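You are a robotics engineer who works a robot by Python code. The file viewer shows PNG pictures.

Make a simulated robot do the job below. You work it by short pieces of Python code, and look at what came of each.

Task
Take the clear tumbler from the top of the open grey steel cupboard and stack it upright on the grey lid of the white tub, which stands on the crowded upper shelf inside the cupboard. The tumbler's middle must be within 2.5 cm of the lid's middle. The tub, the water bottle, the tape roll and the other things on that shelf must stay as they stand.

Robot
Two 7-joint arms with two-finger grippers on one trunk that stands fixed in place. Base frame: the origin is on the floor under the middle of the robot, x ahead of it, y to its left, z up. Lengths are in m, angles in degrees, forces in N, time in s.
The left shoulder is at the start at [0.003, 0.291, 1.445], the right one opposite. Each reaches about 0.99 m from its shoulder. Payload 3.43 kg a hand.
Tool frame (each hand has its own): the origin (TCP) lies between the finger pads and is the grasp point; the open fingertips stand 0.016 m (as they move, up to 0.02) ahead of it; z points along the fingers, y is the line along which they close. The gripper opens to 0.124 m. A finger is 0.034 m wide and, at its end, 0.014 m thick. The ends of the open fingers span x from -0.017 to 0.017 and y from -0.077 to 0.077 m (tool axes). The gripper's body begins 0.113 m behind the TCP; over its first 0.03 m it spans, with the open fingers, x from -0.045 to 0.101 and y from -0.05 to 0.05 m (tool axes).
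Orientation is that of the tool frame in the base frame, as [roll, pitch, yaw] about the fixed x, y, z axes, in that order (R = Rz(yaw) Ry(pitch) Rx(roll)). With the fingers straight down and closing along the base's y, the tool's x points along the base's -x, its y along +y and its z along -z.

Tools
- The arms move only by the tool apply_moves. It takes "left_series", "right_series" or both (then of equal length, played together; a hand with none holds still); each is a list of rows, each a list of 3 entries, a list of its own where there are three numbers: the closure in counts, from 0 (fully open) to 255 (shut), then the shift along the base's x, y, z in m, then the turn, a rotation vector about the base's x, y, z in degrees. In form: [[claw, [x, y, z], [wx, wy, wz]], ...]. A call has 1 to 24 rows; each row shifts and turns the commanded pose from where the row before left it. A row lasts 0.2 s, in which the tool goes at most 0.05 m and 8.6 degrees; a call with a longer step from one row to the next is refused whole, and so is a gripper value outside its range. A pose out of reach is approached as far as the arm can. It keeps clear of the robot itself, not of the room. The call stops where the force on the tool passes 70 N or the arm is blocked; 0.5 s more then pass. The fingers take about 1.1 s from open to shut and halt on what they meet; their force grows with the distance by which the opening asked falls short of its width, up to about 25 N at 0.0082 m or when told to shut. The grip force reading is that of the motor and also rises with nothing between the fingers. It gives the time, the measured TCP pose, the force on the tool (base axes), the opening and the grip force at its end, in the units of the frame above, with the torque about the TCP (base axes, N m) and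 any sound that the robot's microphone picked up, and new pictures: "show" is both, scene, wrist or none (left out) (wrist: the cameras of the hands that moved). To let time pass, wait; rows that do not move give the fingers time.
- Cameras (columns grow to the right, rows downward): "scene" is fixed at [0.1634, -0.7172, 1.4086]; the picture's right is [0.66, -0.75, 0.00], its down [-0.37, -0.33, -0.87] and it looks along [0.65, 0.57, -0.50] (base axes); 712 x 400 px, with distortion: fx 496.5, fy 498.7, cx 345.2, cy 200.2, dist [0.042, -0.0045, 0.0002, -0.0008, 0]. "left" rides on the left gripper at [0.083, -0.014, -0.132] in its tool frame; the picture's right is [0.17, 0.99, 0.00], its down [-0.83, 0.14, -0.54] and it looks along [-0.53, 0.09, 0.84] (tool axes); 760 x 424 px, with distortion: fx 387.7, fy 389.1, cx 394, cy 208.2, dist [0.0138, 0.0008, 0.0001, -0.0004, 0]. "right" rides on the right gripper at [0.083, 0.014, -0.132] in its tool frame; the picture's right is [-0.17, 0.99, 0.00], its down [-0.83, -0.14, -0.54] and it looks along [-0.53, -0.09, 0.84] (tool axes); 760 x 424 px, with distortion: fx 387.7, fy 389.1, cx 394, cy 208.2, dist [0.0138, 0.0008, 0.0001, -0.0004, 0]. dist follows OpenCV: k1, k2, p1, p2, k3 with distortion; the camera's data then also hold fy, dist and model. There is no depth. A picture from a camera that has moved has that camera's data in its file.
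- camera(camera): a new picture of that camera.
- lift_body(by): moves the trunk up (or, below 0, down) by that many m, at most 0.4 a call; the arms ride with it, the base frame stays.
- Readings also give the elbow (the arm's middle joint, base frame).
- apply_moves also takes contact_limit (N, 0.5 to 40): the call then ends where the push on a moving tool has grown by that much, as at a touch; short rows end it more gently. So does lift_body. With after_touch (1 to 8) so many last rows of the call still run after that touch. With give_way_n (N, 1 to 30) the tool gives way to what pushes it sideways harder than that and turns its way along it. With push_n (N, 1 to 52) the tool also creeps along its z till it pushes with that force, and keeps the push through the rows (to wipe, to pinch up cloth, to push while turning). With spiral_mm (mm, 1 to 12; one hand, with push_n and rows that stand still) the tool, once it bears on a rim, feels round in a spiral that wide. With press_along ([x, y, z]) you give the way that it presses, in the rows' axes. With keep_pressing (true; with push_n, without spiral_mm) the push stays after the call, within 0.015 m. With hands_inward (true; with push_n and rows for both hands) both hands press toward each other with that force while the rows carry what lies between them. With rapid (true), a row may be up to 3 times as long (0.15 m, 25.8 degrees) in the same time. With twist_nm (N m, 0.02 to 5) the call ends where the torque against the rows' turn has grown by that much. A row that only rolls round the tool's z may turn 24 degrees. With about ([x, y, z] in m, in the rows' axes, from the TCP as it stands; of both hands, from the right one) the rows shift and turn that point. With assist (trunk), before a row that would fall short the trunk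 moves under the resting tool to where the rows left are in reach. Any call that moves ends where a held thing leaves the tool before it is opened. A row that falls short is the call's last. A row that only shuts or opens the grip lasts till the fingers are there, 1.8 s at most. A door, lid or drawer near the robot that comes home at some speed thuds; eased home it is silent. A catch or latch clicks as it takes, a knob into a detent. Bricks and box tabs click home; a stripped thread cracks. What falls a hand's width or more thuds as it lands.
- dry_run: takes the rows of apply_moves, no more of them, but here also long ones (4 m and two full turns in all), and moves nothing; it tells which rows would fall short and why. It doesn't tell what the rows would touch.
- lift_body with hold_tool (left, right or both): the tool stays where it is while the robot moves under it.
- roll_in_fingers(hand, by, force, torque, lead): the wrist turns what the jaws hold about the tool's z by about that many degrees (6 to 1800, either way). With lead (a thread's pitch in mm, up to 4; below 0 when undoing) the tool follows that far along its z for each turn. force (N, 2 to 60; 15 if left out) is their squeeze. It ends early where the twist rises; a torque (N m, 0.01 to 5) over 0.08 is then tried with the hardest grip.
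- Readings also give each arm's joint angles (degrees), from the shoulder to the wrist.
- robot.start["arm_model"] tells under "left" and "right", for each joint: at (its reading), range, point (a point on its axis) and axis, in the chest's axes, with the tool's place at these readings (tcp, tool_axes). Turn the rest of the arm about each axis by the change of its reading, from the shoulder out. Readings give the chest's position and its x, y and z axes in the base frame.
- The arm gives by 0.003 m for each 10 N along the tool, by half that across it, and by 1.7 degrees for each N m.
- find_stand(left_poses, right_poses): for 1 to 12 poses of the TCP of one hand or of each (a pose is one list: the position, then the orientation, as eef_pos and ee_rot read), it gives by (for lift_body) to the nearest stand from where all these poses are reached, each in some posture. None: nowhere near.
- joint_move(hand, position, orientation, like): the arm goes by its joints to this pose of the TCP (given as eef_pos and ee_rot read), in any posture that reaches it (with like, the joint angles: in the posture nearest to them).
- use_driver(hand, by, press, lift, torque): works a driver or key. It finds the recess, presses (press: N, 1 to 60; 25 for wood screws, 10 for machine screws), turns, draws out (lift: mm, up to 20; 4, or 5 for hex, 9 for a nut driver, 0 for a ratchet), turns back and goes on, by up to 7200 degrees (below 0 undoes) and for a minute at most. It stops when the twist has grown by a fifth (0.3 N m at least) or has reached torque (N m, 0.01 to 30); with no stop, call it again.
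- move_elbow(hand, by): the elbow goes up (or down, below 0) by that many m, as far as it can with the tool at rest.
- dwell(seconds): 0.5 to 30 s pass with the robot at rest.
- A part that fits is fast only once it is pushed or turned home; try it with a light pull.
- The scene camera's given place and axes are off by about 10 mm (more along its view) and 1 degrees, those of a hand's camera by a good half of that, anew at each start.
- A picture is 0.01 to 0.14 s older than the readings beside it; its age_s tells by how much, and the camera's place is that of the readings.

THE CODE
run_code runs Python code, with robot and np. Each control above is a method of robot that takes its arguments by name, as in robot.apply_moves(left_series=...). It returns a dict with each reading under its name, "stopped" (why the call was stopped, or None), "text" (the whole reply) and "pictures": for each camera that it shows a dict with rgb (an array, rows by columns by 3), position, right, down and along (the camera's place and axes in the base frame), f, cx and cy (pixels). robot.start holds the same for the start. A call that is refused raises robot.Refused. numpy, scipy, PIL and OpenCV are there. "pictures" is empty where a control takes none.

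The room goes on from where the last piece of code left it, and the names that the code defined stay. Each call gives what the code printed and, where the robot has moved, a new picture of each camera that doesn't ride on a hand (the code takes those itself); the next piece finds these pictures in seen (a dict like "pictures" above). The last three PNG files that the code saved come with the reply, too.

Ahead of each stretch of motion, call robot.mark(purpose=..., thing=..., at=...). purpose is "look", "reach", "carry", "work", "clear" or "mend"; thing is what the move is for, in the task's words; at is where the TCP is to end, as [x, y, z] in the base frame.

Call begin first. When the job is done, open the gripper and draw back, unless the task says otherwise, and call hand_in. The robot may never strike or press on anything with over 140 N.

Request:
begin()

```text
The code runs in /workdir/runs/start0.
time_s: 0.0
left_eef_pos: [0.5119, -0.0174, 1.2081]
left_ee_rot: [180.0, -0.2, 180.0]
left_contact_force: [-0.2, -0.8, 0.0]
left_torque: [0.02, -0.01, -0.01]
left_grip_width: 0.124
left_finger_force: 0.1
left_joint angles: [113.1, -4.9, -101.7, 69.3, -83.6, 19.9, 163.6]
left_elbow: [0.3691, 0.229, 1.5471]
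right_eef_pos: [0.5441, -0.4563, 1.1083]
right_ee_rot: [179.9, -0.1, -179.9]
right_contact_force: [1.6, 1.0, -1.0]
right_torque: [0.02, -0.02, 0.0]
right_grip_width: 0.124
right_finger_force: 0.0
right_joint angles: [99.8, -13.7, 98.0, 77.0, 83.7, 4.6, -153.3]
right_elbow: [0.3851, -0.2312, 1.4595]
trunk travel left (down, up): [-0.591, 0.0]
chest position: [-0.0167, -0.0005, 1.4468]
chest axes: [[0.9932, -0.0002, -0.1162], [0.0002, 1.0, 0.0], [0.1162, 0.0, 0.9932]]
at 0 s; pictures: scene
```

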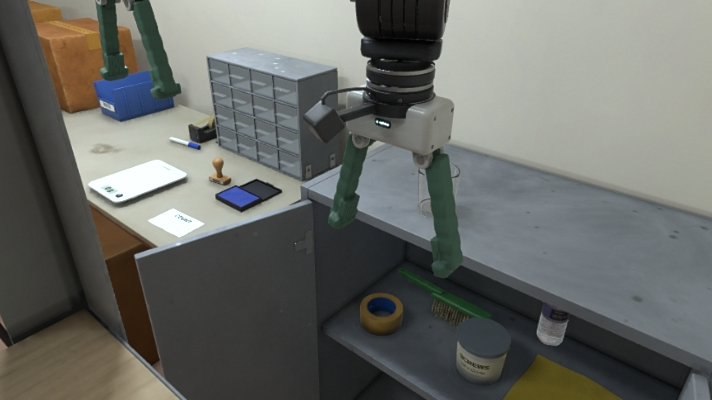

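```python
from PIL import Image
import cv2, json
print({k:v for k,v in robot.start.items() if k not in('pictures','text')})
P={}
for c in ['scene','left','right']:
    r=robot.camera(camera=c)
    p=r['pictures'][c]
    P[c]=p
    print(c,{k:v for k,v in p.items() if k!='rgb'})
    im=Image.fromarray(p['rgb'])
    im=im.resize((im.width*2,im.height*2),Image.LANCZOS)
    im.save(f'{c}0.png')
```

```text
{'stopped': None, 'time_s': 0.0, 'left_eef_pos': [0.5119, -0.0174, 1.2081], 'left_ee_rot': [180.0, -0.2, 180.0], 'left_contact_force': [-0.2, -0.8, 0.0], 'left_torque': [0.02, -0.01, -0.01], 'left_grip_width': 0.124, 'left_finger_force': 0.1, 'left_joint angles': [113.1, -4.9, -101.7, 69.3, -83.6, 19.9, 163.6], 'left_elbow': [0.3691, 0.229, 1.5471], 'right_eef_pos': [0.5441, -0.4563, 1.1083], 'right_ee_rot': [179.9, -0.1, -179.9], 'right_contact_force': [1.6, 1.0, -1.0], 'right_torque': [0.02, -0.02, 0.0], 'right_grip_width': 0.124, 'right_finger_force': 0.0, 'right_joint angles': [99.8, -13.7, 98.0, 77.0, 83.7, 4.6, -153.3], 'right_elbow': [0.3851, -0.2312, 1.4595], 'trunk travel left (down, up)': [-0.591, 0.0], 'chest position': [-0.0167, -0.0005, 1.4468], 'chest axes': [[0.9932, -0.0002, -0.1162], [0.0002, 1.0, 0.0], [0.1162, 0.0, 0.9932]], 'arm_model': {'left': {'at': [113.06, -4.9, -101.65, 69.31, -83.65, 19.87, 163.62], 'range': [[-66.0, 170.0], [-23.0, 147.0], [-147.0, 147.0], [2.0, 144.0], [-84.0, 84.0], [-115.0, 115.0], [-172.0, 172.0]], 'point': [[0.02, 0.2161, 0.0], [0.02, 0.291, 0.0], [0.1258, 0.2811, 0.0451], [0.3728, 0.2268, 0.1432], [0.4899, -0.024, 0.1391], [0.5247, -0.0163, 0.0672], [0.5311, -0.0163, 0.0125]], 'axis': [[0.0, -1.0, 0.0], [-0.3918, 0.0, 0.9201], [-0.9167, 0.0853, -0.3903], [0.3996, 0.2012, -0.8944], [-0.8568, -0.2649, -0.4424], [-0.2798, 0.9595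, -0.0328], [-0.1162, 0.0001, 0.9932]], 'slides': [False, False, False, False, False, False, False], 'tcp': [0.5532, -0.0163, -0.1762], 'tool_axes': [[-0.9932, 0.0003, -0.1162], [0.0003, 1.0, 0.0], [0.1162, -0.0001, -0.9932]]}, 'right': {'at': [99.81, -13.7, 97.96, 76.98, 83.66, 4.59, -153.31], 'range': [[-66.0, 170.0], [-23.0, 147.0], [-147.0, 147.0], [2.0, 144.0], [-84.0, 84.0], [-115.0, 115.0], [-172.0, 172.0]], 'point': [[0.02, -0.216, 0.0], [0.02, -0.291, 0.0], [0.1305, -0.2636, 0.0191], [0.3966, -0.2307, 0.0606], [0.5522, -0.4594, 0.0509], [0.5672, -0.4565, -0.0279], [0.5736, -0.4565, -0.0825]], 'axis': [[0.0, -1.0, 0.0], [0.1704, 0.0, -0.9854], [0.9573, 0.2368, 0.1655], [0.1364, 0.1345, -0.9815], [0.8753, 0.4476, 0.183], [-0.446, 0.8935, -0.0521], [0.1162, 0.0, -0.9932]], 'slides': [False, False, False, False, False, False, False], 'tcp': [0.5957, -0.4565, -0.2712], 'tool_axes': [[-0.9932, 0.0002, -0.1162], [0.0002, 1.0, 0.0], [0.1162, 0.0, -0.9932]]}}}
scene {'position': array([ 0.1634, -0.7172,  1.4086]), 'right': array([ 0.6639, -0.7478,  0.    ]), 'down': array([-0.3741, -0.3321, -0.8659]), 'along': array([ 0.6476,  0.5748, -0.5002]), 'f': 496.5, 'cx': 345.2, 'cy': 200.2, 'fy': 498.7, 'dist': array([ 0.042 , -0.0045,  0.0002, -0.0008,  0.    ]), 'model': 'radial', 'age_s': 0.103}
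left {'position': array([ 0.4289, -0.0302,  1.3404]), 'right': array([-0.166 ,  0.9862, -0.0016]), 'down': array([0.8306, 0.1406, 0.539 ]), 'along': array([ 0.5317,  0.0881, -0.8423]), 'f': 387.7, 'cx': 394.0, 'cy': 208.2, 'fy': 389.1, 'dist': array([ 0.0138,  0.0008,  0.0001, -0.0004,  0.    ]), 'model': 'radial', 'age_s': 0.102}
right {'position': array([ 0.4604, -0.4438,  1.2407]), 'right': array([ 1.67e-01,  9.86e-01, -6.00e-04]), 'down': array([ 0.8312, -0.1404,  0.538 ]), 'along': array([ 0.5304, -0.0903, -0.8429]), 'f': 387.7, 'cx': 394.0, 'cy': 208.2, 'fy': 389.1, 'dist': array([ 0.0138,  0.0008,  0.0001, -0.0004,  0.    ]), 'model': 'radial', 'age_s': 0.099}
at 0 s; pictures: scene0.png, left0.png, right0.png
```

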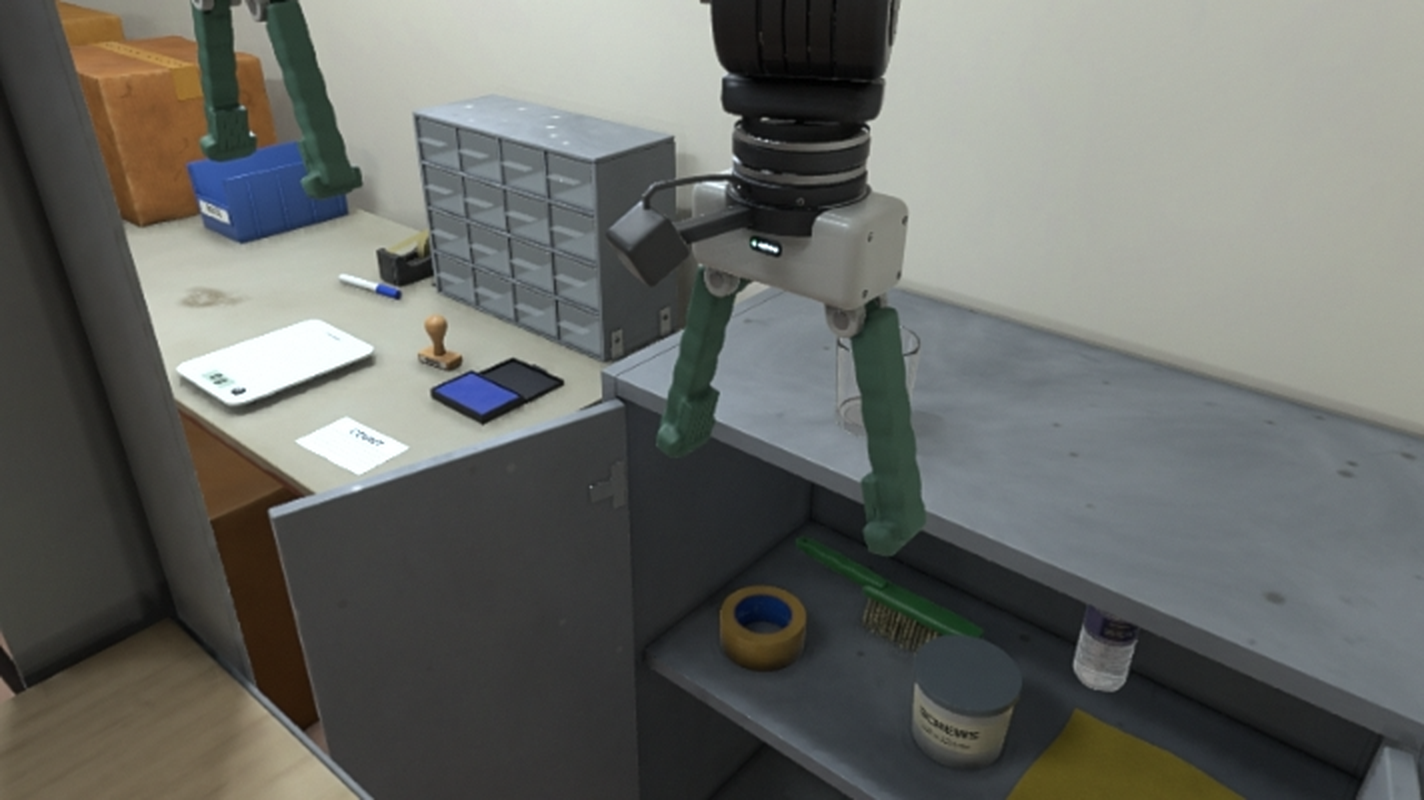

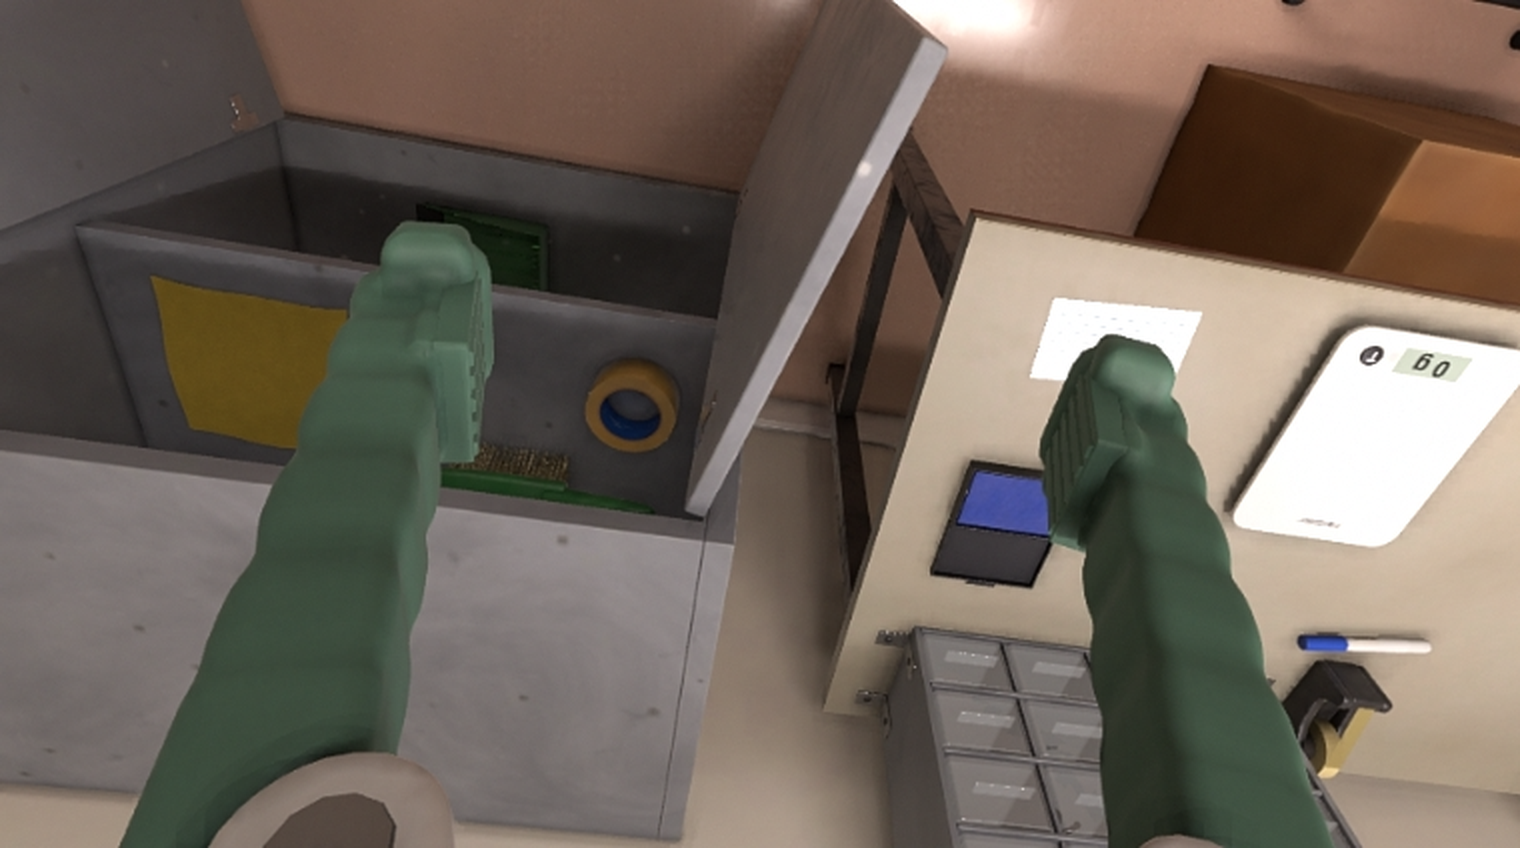

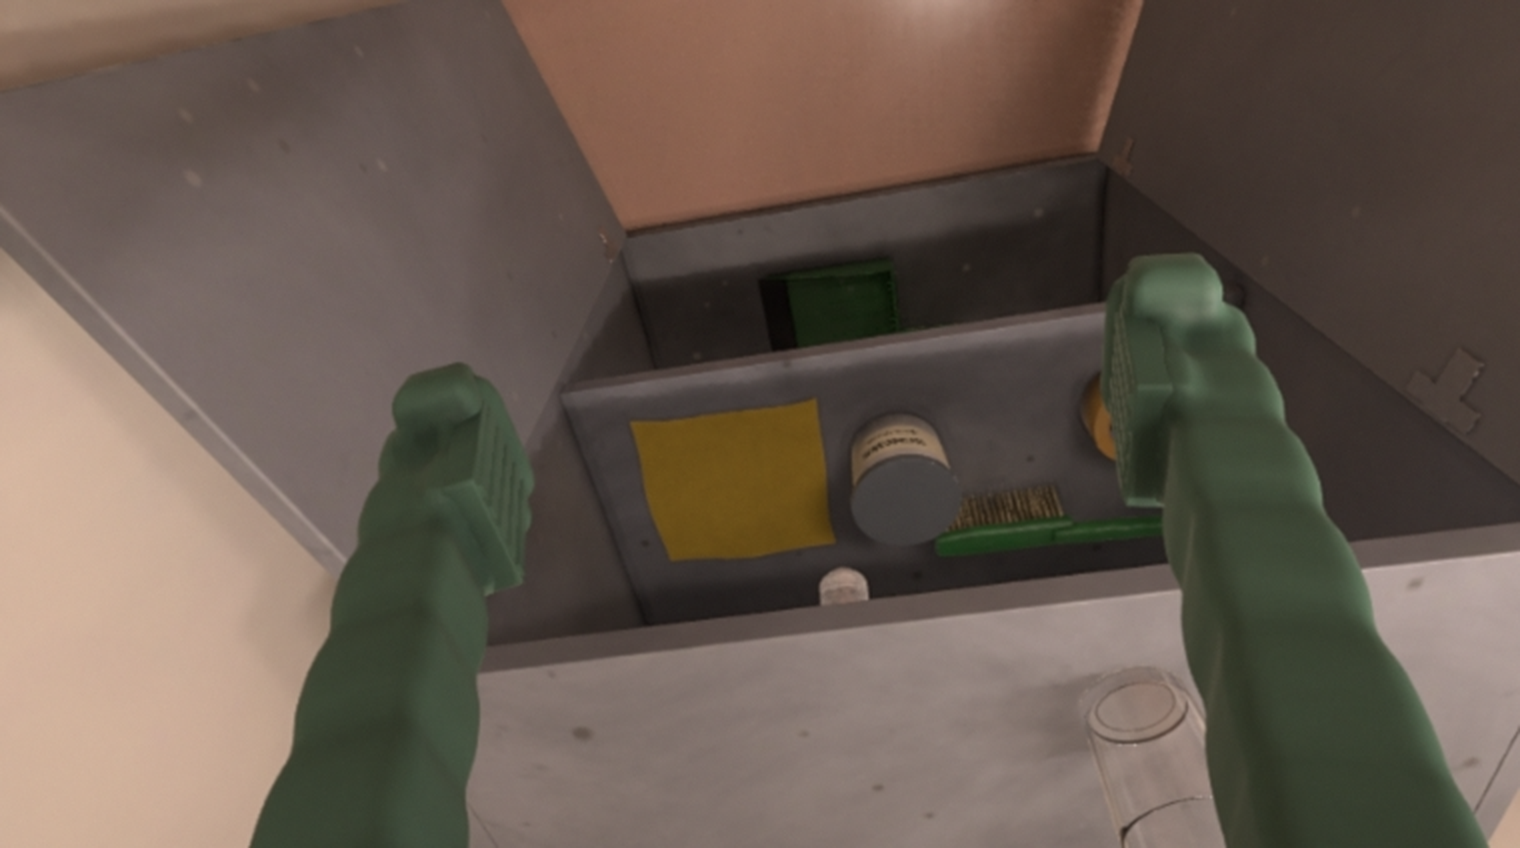

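```python
from scipy.spatial.transform import Rotation as Rot
from scipy.optimize import least_squares
from PIL import ImageDraw
def Kd(p): return np.array([[p['f'],0,p['cx']],[0,p['fy'],p['cy']],[0,0,1.]]),np.array(p['dist'],float)
def Rc(p): return np.array([p['right'],p['down'],p['along']])
def ray(p,uv):
    K,d=Kd(p); n=cv2.undistortPoints(np.array([[uv]],float),K,d)[0,0]
    v=Rc(p).T@np.array([n[0],n[1],1]); return np.array(p['position']),v/np.linalg.norm(v)
def proj(p,X):
    X=np.atleast_2d(np.array(X,float)); K,d=Kd(p)
    Xc=(X-p['position'])@Rc(p).T
    return cv2.projectPoints(Xc,np.zeros(3),np.zeros(3),K,d)[0][:,0,:]
def tri(obs):
    A=np.zeros((3,3));b=np.zeros(3);rs=[]
    for p,uv in obs:
        o,v=ray(p,uv);M=np.eye(3)-np.outer(v,v);A+=M;b+=M@o;rs.append((o,M))
    X=np.linalg.solve(A,b); return X.round(4),[round(float(np.linalg.norm(M@(X-o))),4) for o,M in rs]
def onz(p,uv,z):
    o,v=ray(p,uv); return o+v*(z-o[2])/v[2]
def crop(p,box,s,name,gain=1.0,gamma=1.0,lines=(),grid=True):
    a=p['rgb'].astype(float)/255
    a=np.clip((a**gamma)*gain,0,1)
    im=Image.fromarray((a*255).astype(np.uint8)).crop(box)
    im=im.resize((im.width*s,im.height*s),Image.BICUBIC)
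    d=ImageDraw.Draw(im)
    if grid:
        st=10 if s>=6 else 20
        for u in range((box[0]//st+1)*st,box[2],st):
            x=(u-box[0]+.5)*s; d.line([(x,0),(x,8)],fill=(255,255,0)); d.text((x-8,9),str(u),fill=(255,255,0))
        for v in range((box[1]//st+1)*st,box[3],st):
            y=(v-box[1]+.5)*s; d.line([(0,y),(8,y)],fill=(255,255,0)); d.text((10,y-5),str(v),fill=(255,255,0))
    for L in lines:
        uv=proj(p,L); pts=[((u-box[0]+.5)*s,(v-box[1]+.5)*s) for u,v in uv]
        if len(pts)==1: x,y=pts[0]; d.ellipse([x-3,y-3,x+3,y+3],outline=(255,0,0))
        else: d.line(pts,fill=(255,0,0),width=1)
    im.save(name)
crop(P['scene'],(390,140,490,240),10,'a.png')
crop(P['right'],(510,314,640,424),9,'b.png')
crop(P['scene'],(300,230,600,400),5,'c.png',gamma=0.7)
```

```text
at 0 s; pictures: a.png, b.png, c.png
```

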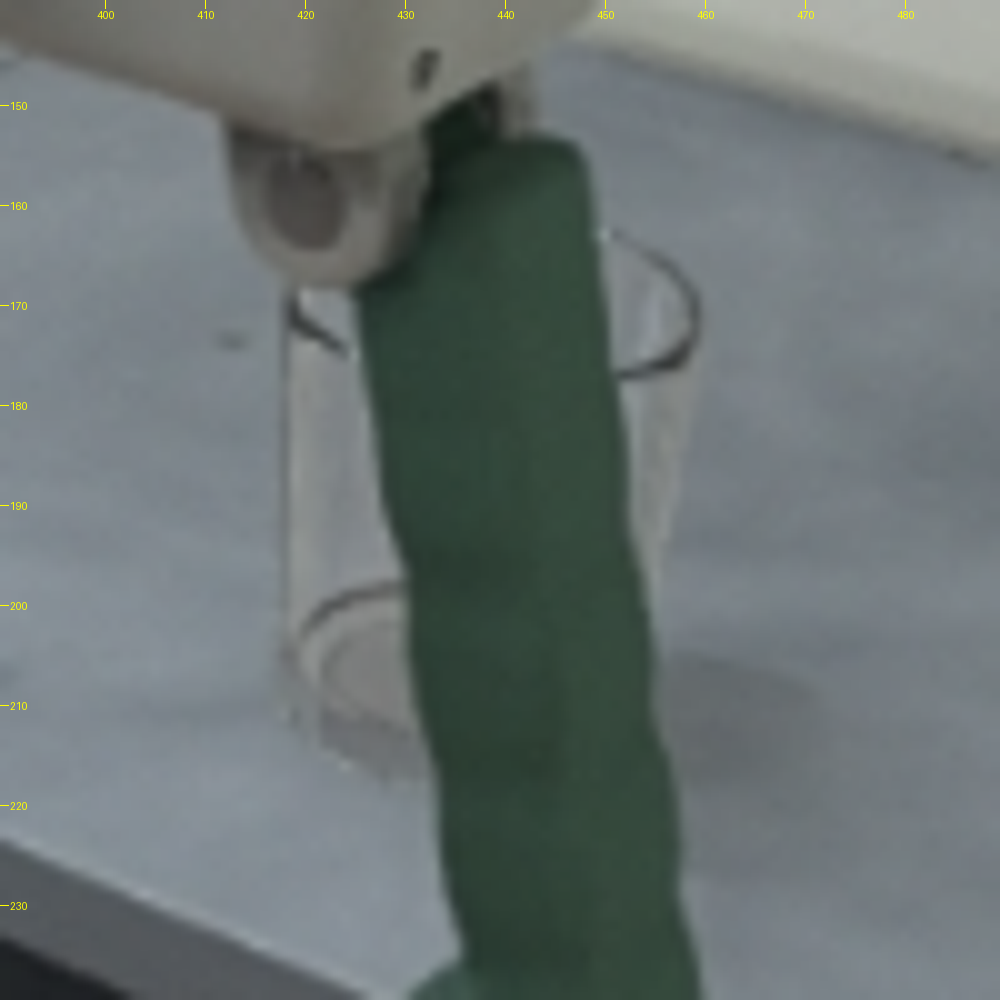

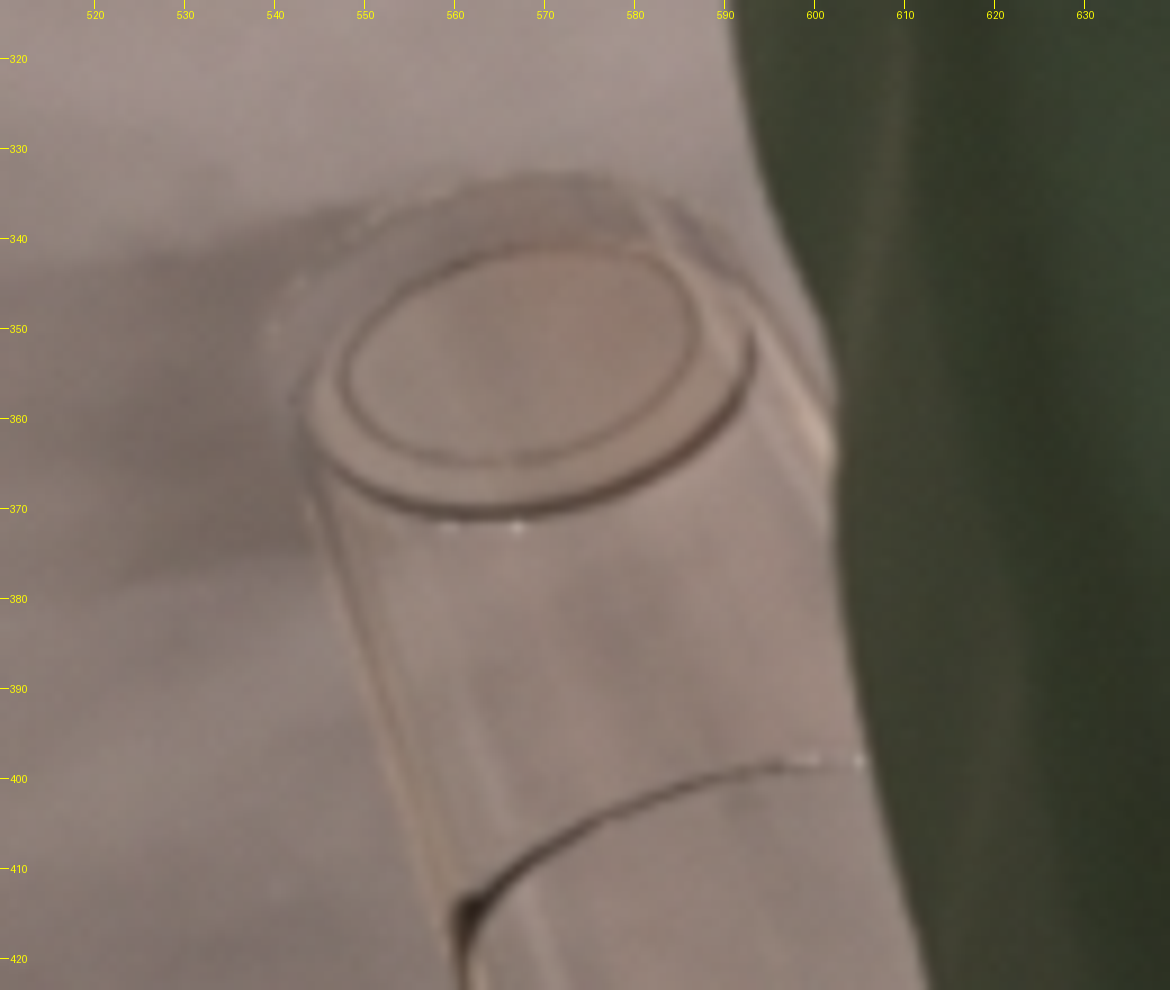

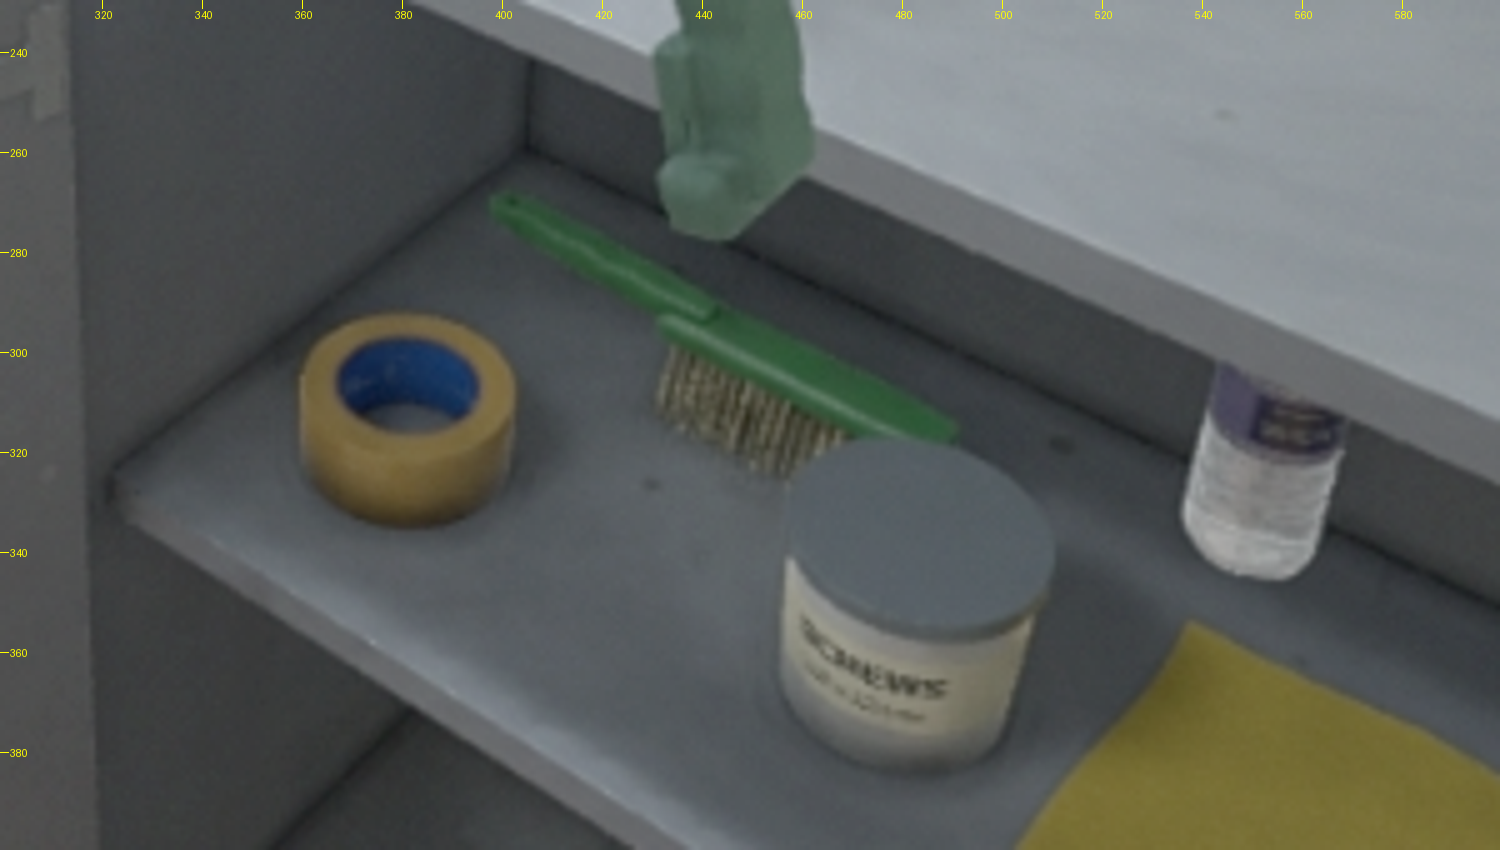

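```python
crop(P['right'],(270,160,600,350),5,'a.png',gamma=0.7)
crop(P['left'],(0,80,400,424),4,'b.png',gamma=0.7)
crop(P['scene'],(280,130,712,400),4,'c.png',gamma=0.8)
```

```text
at 0 s; pictures: a.png, b.png, c.png
```

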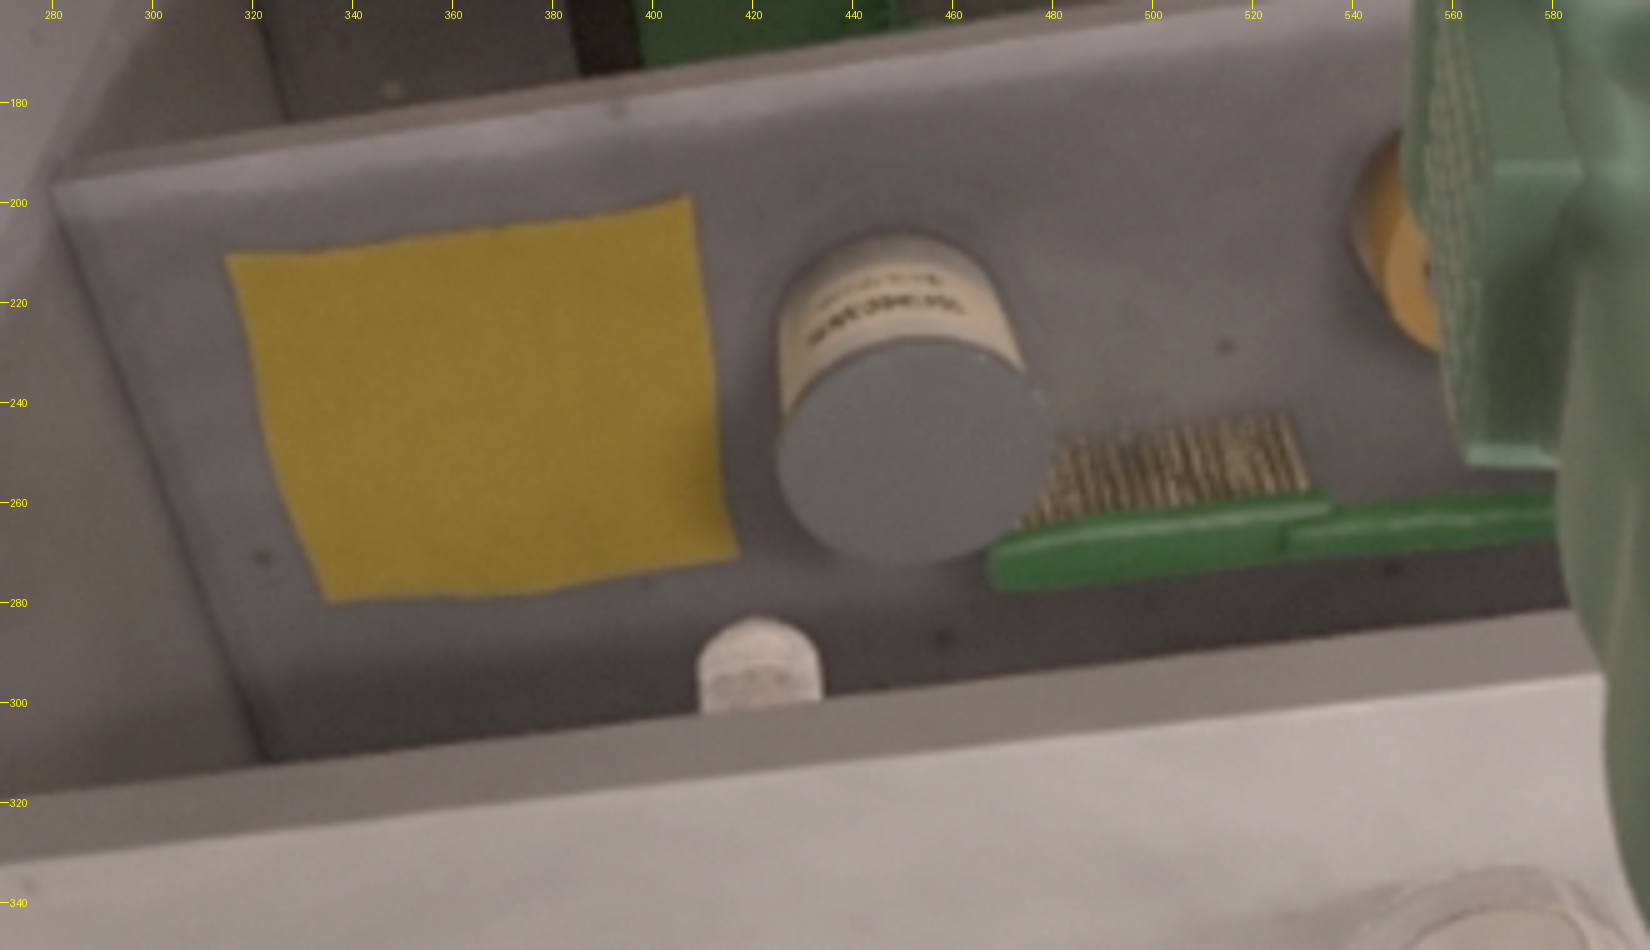

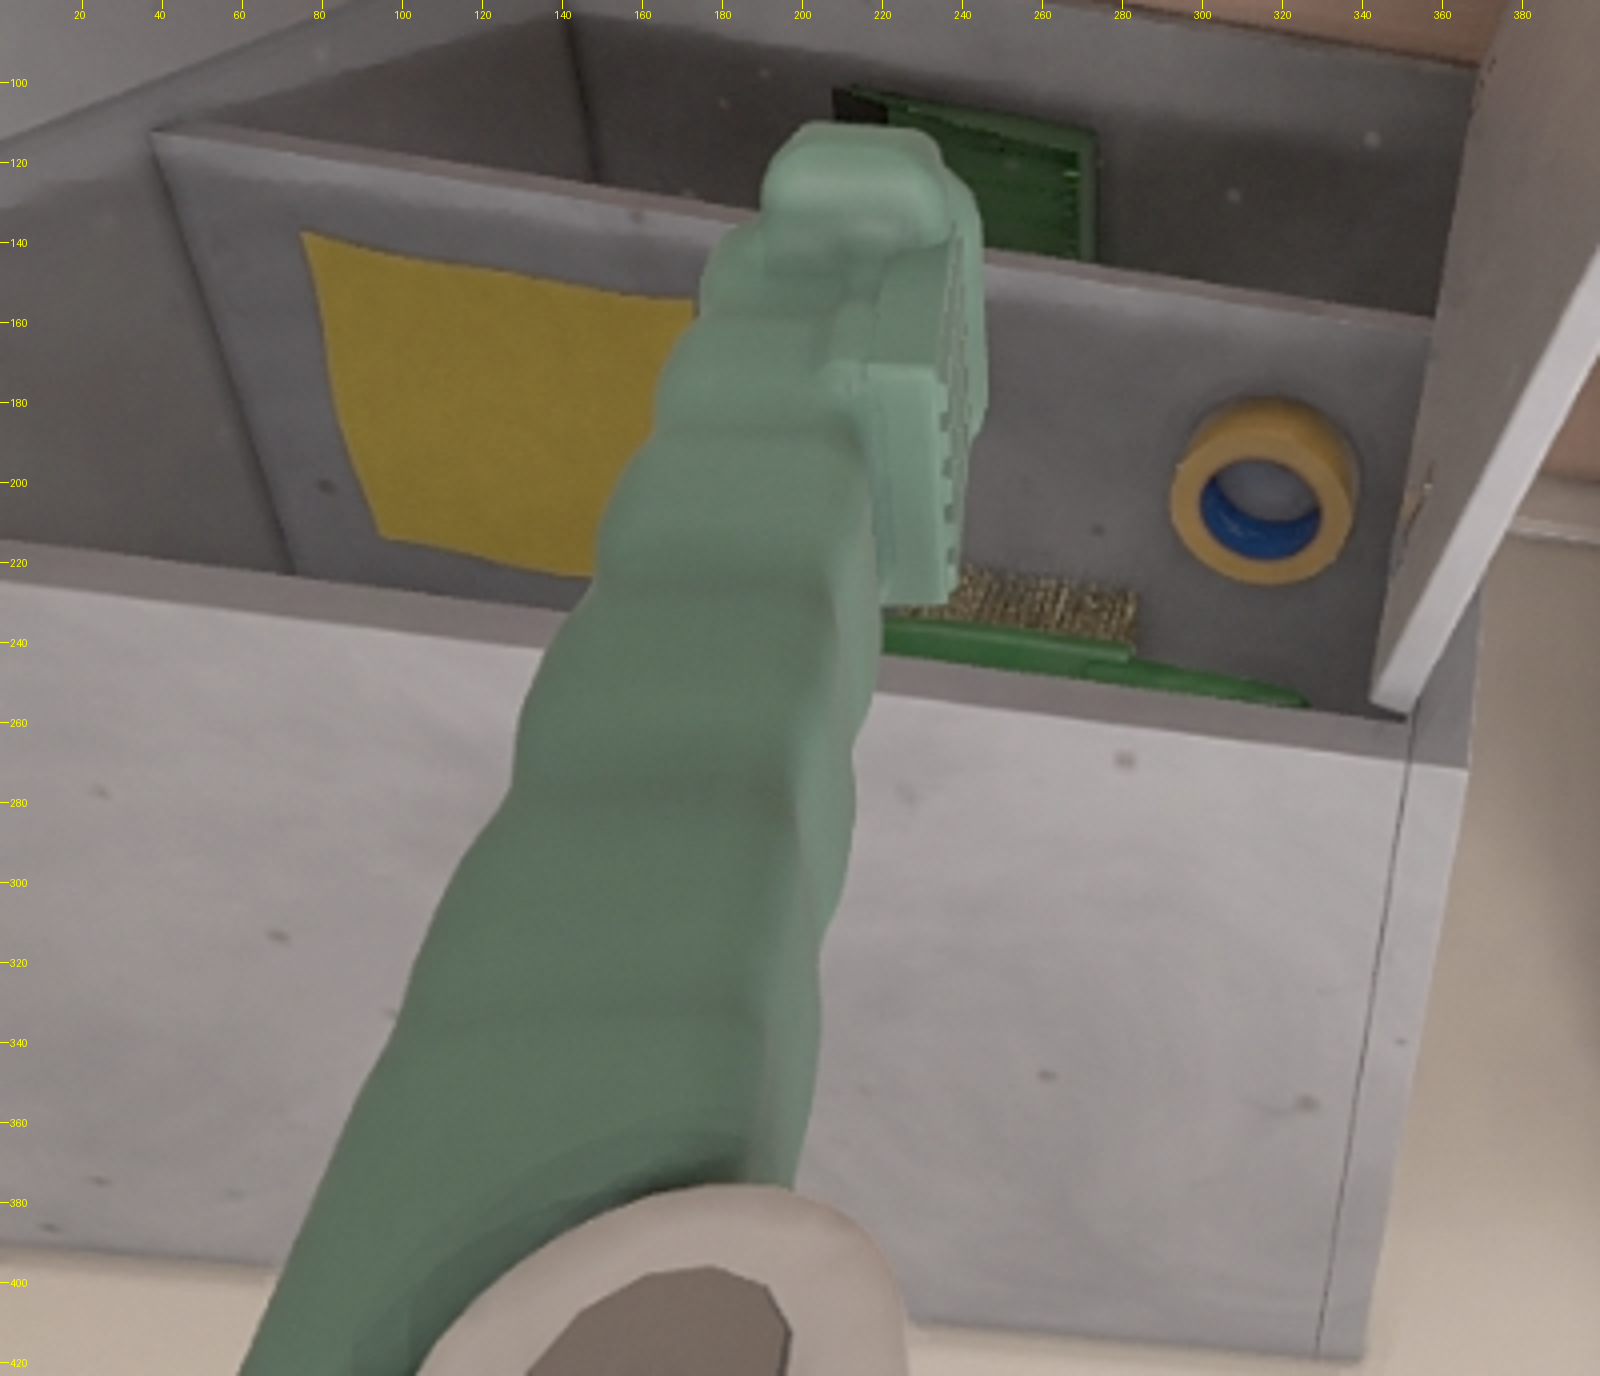

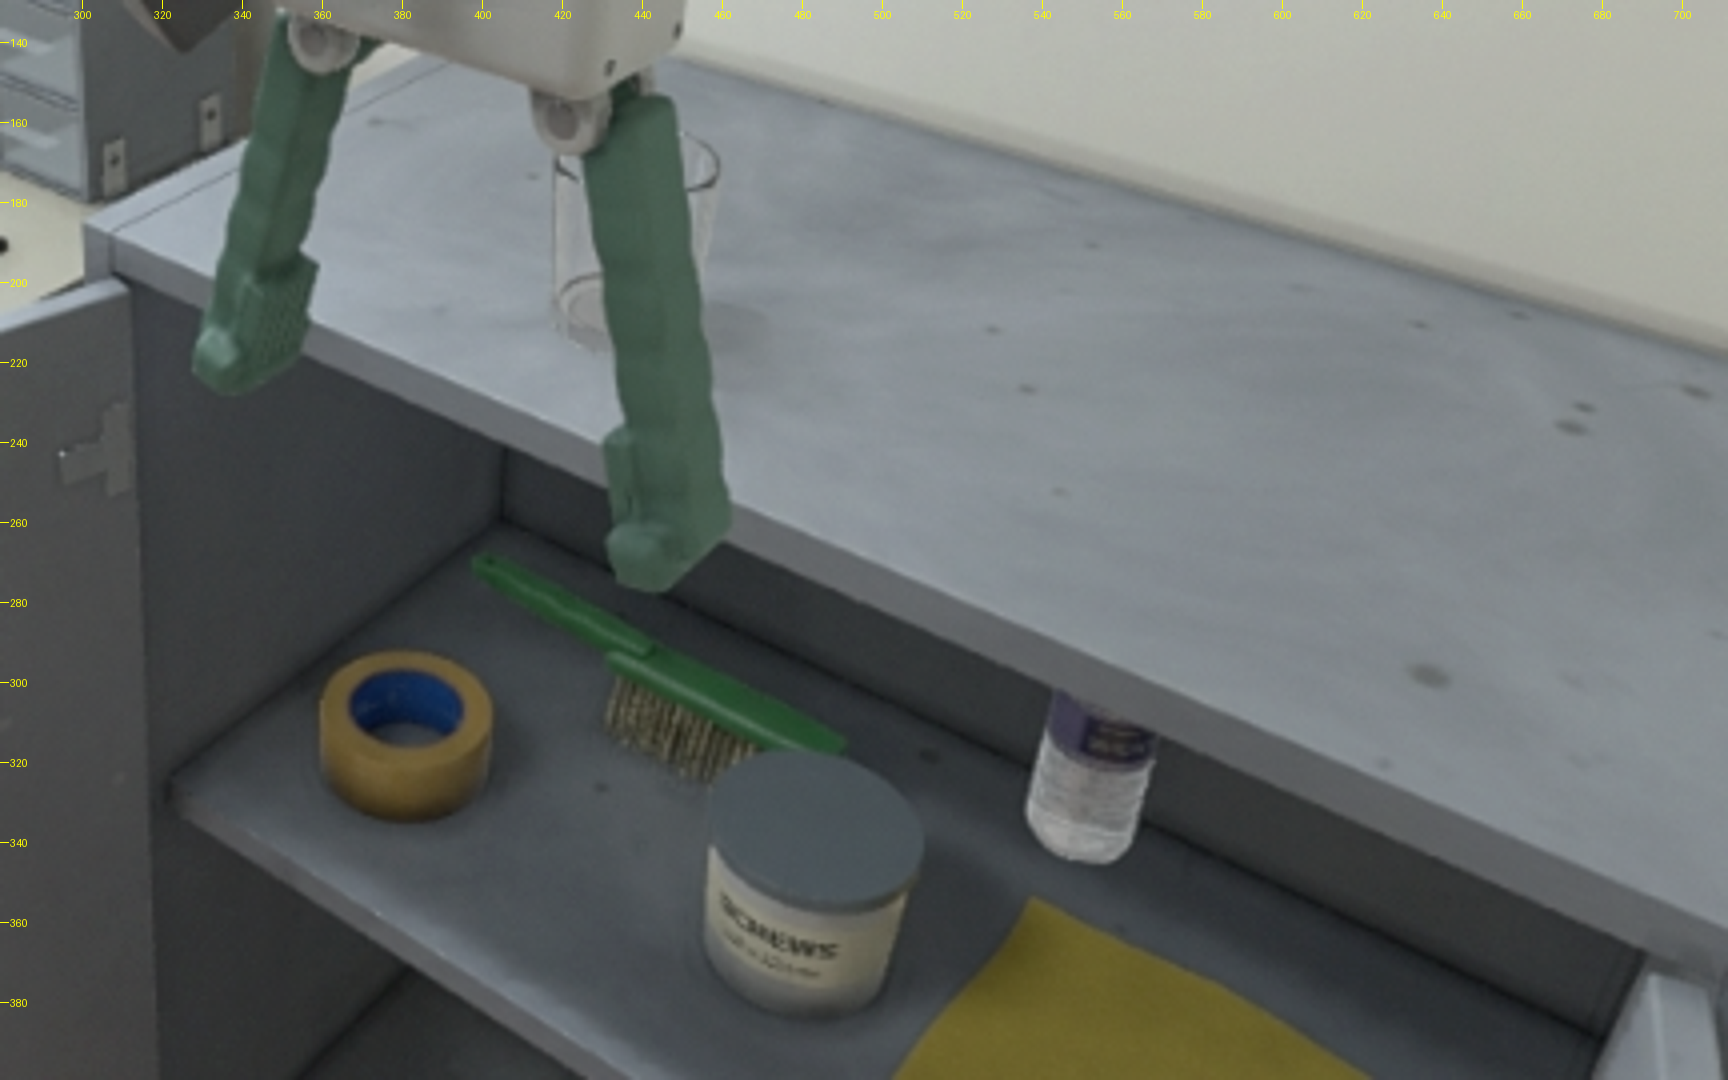

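```python
S,L,R=P['scene'],P['left'],P['right']
pts={
'shelfspot':[(S,(429.8,326.3)),(L,(273.8,211.8)),(R,(514.6,228.8))],
'shelfspot2':[(L,(80.8,201)),(R,(322,271))],
'shelfspot3':[(S,(511.7,318.3)),(R,(458,287))],
'shelfspot4':[(L,(158.5,133.5)),(R,(392.6,181.3))],
'cloth_nr':[(L,(74.8,137.3)),(R,(314.6,210.4))],
'cloth_fr':[(L,(94.5,213.2)),(R,(335,280))],
'cloth_fl':[(S,(537.5,353.8)),(R,(417.3,270.3))],
'shelf_front_right':[(L,(37.5,112.5)),(R,(280,196.5))],
'topspot_big':[(S,(636.7,298.3)),(R,(290.5,366.3))],
'topspotA':[(S,(544.3,252.3)),(L,(24.3,277.5)),(R,(401.5,366.5))],
'topspotB':[(S,(536.2,226.5)),(L,(69,313.5)),(R,(439,393.5))],
'topspotC':[(S,(527.6,211.8)),(R,(464,407.3))],
'topspotD':[(L,(280.7,269.5)),(R,(707,291.3))],
'topspotE':[(S,(412.6,173.4)),(L,(261.2,348.3))],
'topspotF':[(S,(373.5,159.8)),(L,(326.3,355.3)),(R,(735,381))],
'top_fl':[(S,(300.6,184.5)),(L,(366.5,271.8))],
'lid':[(S,(483.2,336.5)),(R,(452.3,249.5))],
'tumb_bot':[(S,(435,206)),(R,(567.5,353))],
'tape':[(S,(381,306.5)),(L,(314.8,206.3))],
'door_tip':[(S,(135.5,256)),(L,(473,24.5))],
}
for k,o in pts.items(): print(k,*tri(o))
```

```text
shelfspot [ 1.0311 -0.2496  0.4857] [0.0092, 0.0013, 0.008]
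shelfspot2 [ 1.0829 -0.7355  0.4907] [0.0046, 0.0046]
shelfspot3 [ 1.1849 -0.3974  0.4977] [0.0077, 0.0077]
shelfspot4 [ 0.8623 -0.5157  0.484 ] [0.0037, 0.0037]
cloth_nr [ 0.9037 -0.7048  0.4885] [0.0047, 0.0047]
cloth_fr [ 1.1156 -0.7094  0.4927] [0.0052, 0.0052]
cloth_fl [ 1.1189 -0.4944  0.4907] [0.0065, 0.0065]
shelf_front_right [ 0.8577 -0.7736  0.4836] [0.0045, 0.0045]
topspot_big [ 0.8914 -0.6592  0.9074] [0.0047, 0.0047]
topspotA [ 0.9195 -0.5096  0.9035] [0.0049, 0.002, 0.0069]
topspotB [ 0.9894 -0.4656  0.9038] [0.0054, 0.0017, 0.0069]
topspotC [ 1.0124 -0.4352  0.9147] [0.006, 0.006]
topspotD [ 0.846  -0.1342  0.9011] [0.0035, 0.0035]
topspotE [ 1.0225 -0.1628  0.9   ] [0.005, 0.005]
topspotF [ 1.0273 -0.0516  0.9006] [0.0105, 0.0019, 0.009]
top_fl [ 0.8231 -0.005   0.8949] [0.0053, 0.0053]
lid [ 0.9937 -0.4053  0.58  ] [0.0066, 0.0066]
tumb_bot [ 0.902  -0.2982  0.9219] [0.006, 0.006]
tape [ 0.9618 -0.1379  0.5293] [0.0055, 0.0055]
door_tip [0.4718 0.0696 0.8563] [0.0047, 0.0047]
at 0 s; pictures: none, as the robot has not moved
```

```python
def adj(p,x):
    q=dict(p); Rr=Rot.from_rotvec(np.radians(x[3:6])).as_matrix()
    q['position']=np.array(p['position'])+x[:3]
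    for k in('right','down','along'): q[k]=Rr@np.array(p[k])
    return q
names=[k for k in pts if k not in('tumb_bot',)]
camid={id(S):0,id(L):1,id(R):2}
X0=np.array([tri(pts[k])[0] for k in names])
top=[i for i,k in enumerate(names) if k.startswith('top')]
shf=[i for i,k in enumerate(names) if k.startswith('shelf')]
def res(v):
    cams=[adj(c,v[6*i:6*i+6]) for i,c in enumerate((S,L,R))]
    X=v[20:].reshape(-1,3); r=[]
    for i,k in enumerate(names):
        for p,uv in pts[k]: r+=list((proj(cams[camid[id(p)]],X[i])[0]-uv)/0.6)
    for i,(sp,sr) in enumerate(((.007,.6),(.0035,.35),(.0035,.35))):
        r+=list(v[6*i:6*i+3]/sp)+list(v[6*i+3:6*i+6]/sr)
    r+=list((X[top,2]-v[18])/.0005)+list((X[shf,2]-v[19])/.0005)
    return np.array(r)
sol=least_squares(res,np.r_[np.zeros(18),.9,.485,X0.ravel()],loss='soft_l1')
v=sol.x; print(v[:18].reshape(3,6).round(4),v[18:20],sol.cost)
for k,x in zip(names,v[20:].reshape(-1,3)): print(k,x.round(4))
S1,L1,R1=[adj(c,v[6*i:6*i+6]) for i,c in enumerate((S,L,R))]
print(tri([(S1,(435,206)),(R1,(567.5,353))]))
def Rtool(pitch,yaw=0,camup=False):
    M=Rot.from_euler('z',yaw,degrees=True)*Rot.from_euler('y',-(90-pitch),degrees=True)*Rot.from_euler('xyz',[180,0,180],degrees=True)
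    if camup: M=M*Rot.from_euler('z',180,degrees=True)
    return M
def eul(M): return [float(a) for a in M.as_euler('xyz',degrees=True).round(2)]
for cu in(False,True):
  for pit in(10,20,30):
    e=eul(Rtool(pit,0,cu))
    for nm,ps in(('grasp',[[.9,-.3,.95]]),('place',[[.99,-.405,.63]]),('both',[[.9,-.3,.95],[.99,-.405,.63],[.74,-.35,.97],[.74,-.4,.68]])):
        r=robot.find_stand(right_poses=[p+e for p in ps]); print(cu,pit,nm,r['text'])
```

```text
[[ 3.000e-04  8.000e-04  6.000e-04  5.781e-01 -1.716e-01 -7.279e-01]
 [ 2.100e-03 -3.000e-04  3.000e-03  2.930e-02  3.180e-02  2.431e-01]
 [-2.200e-03  1.000e-04 -3.400e-03  2.302e-01  7.800e-03  9.450e-02]] [0.90070708 0.48868497] 4.269993032148507
shelfspot [ 1.0337 -0.2477  0.4887]
shelfspot2 [ 1.0847 -0.7325  0.4887]
shelfspot3 [ 1.1985 -0.3945  0.4887]
shelfspot4 [ 0.8603 -0.5114  0.4887]
cloth_nr [ 0.9023 -0.6995  0.4919]
cloth_fr [ 1.117  -0.7059  0.4913]
cloth_fl [ 1.1261 -0.4928  0.486 ]
shelf_front_right [ 0.8558 -0.7668  0.4887]
topspot_big [ 0.9002 -0.6614  0.9007]
topspotA [ 0.9267 -0.5105  0.9008]
topspotB [ 0.9984 -0.4663  0.9007]
topspotC [ 1.0401 -0.4321  0.9007]
topspotD [ 0.8464 -0.1321  0.9007]
topspotE [ 1.0355 -0.1626  0.9007]
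topspotF [ 1.0359 -0.0492  0.9006]
top_fl [ 0.8297 -0.0047  0.9006]
lid [ 0.9934 -0.4046  0.5842]
tape [ 0.9682 -0.1367  0.5347]
door_tip [0.4764 0.0657 0.8711]
(array([ 0.9231, -0.2906,  0.9112]), [0.0013, 0.0013])
False 10 grasp by: -0.3
False 10 place by: -0.5
False 10 both by: -0.5
False 20 grasp by: -0.3
False 20 place by: -0.5
False 20 both by: -0.5
False 30 grasp by: -0.3
False 30 place by: -0.5
False 30 both by: -0.5
True 10 grasp by: -0.3
True 10 place by: -0.5
True 10 both by: -0.5
True 20 grasp by: -0.3
True 20 place by: -0.5
True 20 both by: -0.5
True 30 grasp by: -0.3
True 30 place by: -0.5
True 30 both by: -0.5
at 0 s; pictures: scene
```

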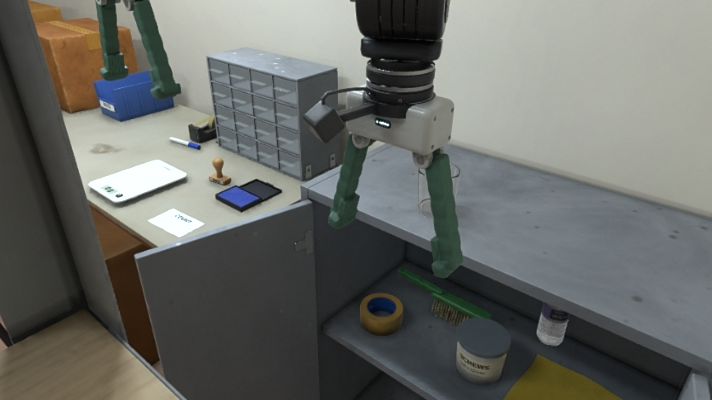

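```python
def circ(c,r,n=120):
    a=np.linspace(0,2*np.pi,n); return np.c_[c[0]+r*np.cos(a),c[1]+r*np.sin(a),np.full(n,c[2])]
def fitcirc(obs,x0,fix=None):
    def f(x):
        r=[]
        for p,uvs in obs:
            for uv in uvs:
                o,vv=ray(p,uv); X=o+vv*(x[2]-o[2])/vv[2]; r.append((np.hypot(*(X[:2]-x[:2]))-x[3])*1000)
        if fix: r+= [(x[i]-val)*1e4 for i,val in fix.items()]
        return r
    s=least_squares(f,x0); return s.x.round(4),np.round(s.fun,1)
rimS=[(418.3,170),(420,172.5),(424,174.8),(451.5,177.2),(456,176.3),(459.2,171),(456,166),(450,163)]
rimR=[(560.3,419),(561.3,415),(566,410.5),(575,405),(585,400.8),(595,398.6),(605,398)]
print('rim',fitcirc([(S1,rimS),(R1,rimR)],[.92,-.29,.99,.037]))
botR=[(544,360),(548,366),(555,369.5),(565,370.7),(575,369),(585,364.5),(591.5,358),(593.2,352)]
botS=[(419.8,203),(423,200),(429.5,198)]
print('inner',fitcirc([(S1,botS),(R1,botR)],[.92,-.29,.91,.03]))
lidS=[(457,334),(462,322),(470,318.3),(480,317.2),(492,319.5),(503,326.5),(509.8,338),(508,348),(500,354),(488,355.5),(475,353),(463,345)]
lidR=[(425,252),(429,240),(440,231),(455,227.5),(468,231),(477,238),(480,247),(476,260),(467,268),(451,272.3),(437,269),(428,261)]
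print('lid',fitcirc([(S1,lidS),(R1,lidR)],[.99,-.4,.58,.055]))
for p,uvs,nm in((R1,[(270,332.5),(590,294.5)],'R'),(S1,[(360,208),(712,361)],'S'),(L1,[(0,224),(366.5,271.8)],'L')):
    print(nm,[onz(p,uv,.9007).round(3) for uv in uvs])
def onx(p,uv,x):
    o,v=ray(p,uv); return o+v*(x-o[0])/v[0]
print('underside',onx(R1,(270,319),.83),onx(R1,(583,281),.83),onx(S1,(542,301),.83),onx(L1,(0,214),.83))
print('right door',[onz(R1,uv,.871).round(3) for uv in((0,104),(172,285))],onz(R1,(312,116),.03),onz(R1,(252,0),.03))
for cu in(False,True):
    M=Rtool(25,0,cu)*Rot.from_euler('xyz',robot.start['right_ee_rot'],degrees=True).inv()
    print(M.as_rotvec(degrees=True))
r=robot.dry_run(right_series=[[0,[0.1,0.08,0.0],[0,-65,0]]]); print(r['text'])
r=robot.dry_run(right_series=[[0,[0.1,0.08,0.0],[0,-65,0]],[0,[0.28,0.08,-0.15],[0,0,0]]]); print(r['text'])
```

```text
rim (array([ 0.9242, -0.291 ,  0.993 ,  0.0383]), array([ 1. ,  1.6,  0.8,  0.2,  2.4, -0.2, -0.6, -0.8,  0.2,  0.9, -0.2,
       -1.3, -1.2, -1.3, -1.5]))
inner (array([ 0.9287, -0.2885,  0.9103,  0.0312]), array([-0.1, -0.2,  0.3,  0.5, -0.3, -0.4, -0. ,  0. ,  0.3,  0.1, -0.2]))
lid (array([ 0.9943, -0.4044,  0.5869,  0.0591]), array([-0.7, -1.2, -1.3, -0. ,  1.6,  0.2, -1.4, -1. , -0.3, -0.3,  0.9,
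       -0. , -0.3,  0.1,  0.9,  1.6, -0.2,  0.1, -0.6, -0.1,  1.1,  1.6,
        0.2, -0.8]))
R [array([ 0.829, -0.666,  0.901]), array([ 0.829, -0.267,  0.901])]
S [array([ 0.837, -0.17 ,  0.901]), array([ 0.831, -0.766,  0.901])]
L [array([ 0.827, -0.511,  0.901]), array([ 0.829, -0.004,  0.901])]
underside [ 0.83       -0.67317896  0.87695191] [ 0.83       -0.26554203  0.87729782] [ 0.83       -0.54951125  0.87743991] [ 0.83       -0.53016312  0.87699373]
right door [array([ 0.512, -0.827,  0.871]), array([ 0.755, -0.778,  0.871])] [ 0.82961427 -0.76798401  0.03      ] [ 0.48806841 -0.83869469  0.03      ]
[-3.22916232e-02 -6.51000528e+01 -1.45658099e-01]
[-96.56481803  -0.21665218 151.86895745]
right hand would fall short: row 1 (row 1: the arm would meet the robot's body; short by 0.128 m and 65.0 degrees; another posture of the arm reaches the last pose; with assist the robot looks for a place from which the rows are in reach)
right hand would fall short: row 1, 2 (row 1: the arm would meet the robot's body; short by 0.128 m and 65.0 degrees; the last pose is in reach with the trunk moved by -0.15 m; with assist the robot looks for a place from which the rows are in reach)
at 0 s; pictures: scene
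```

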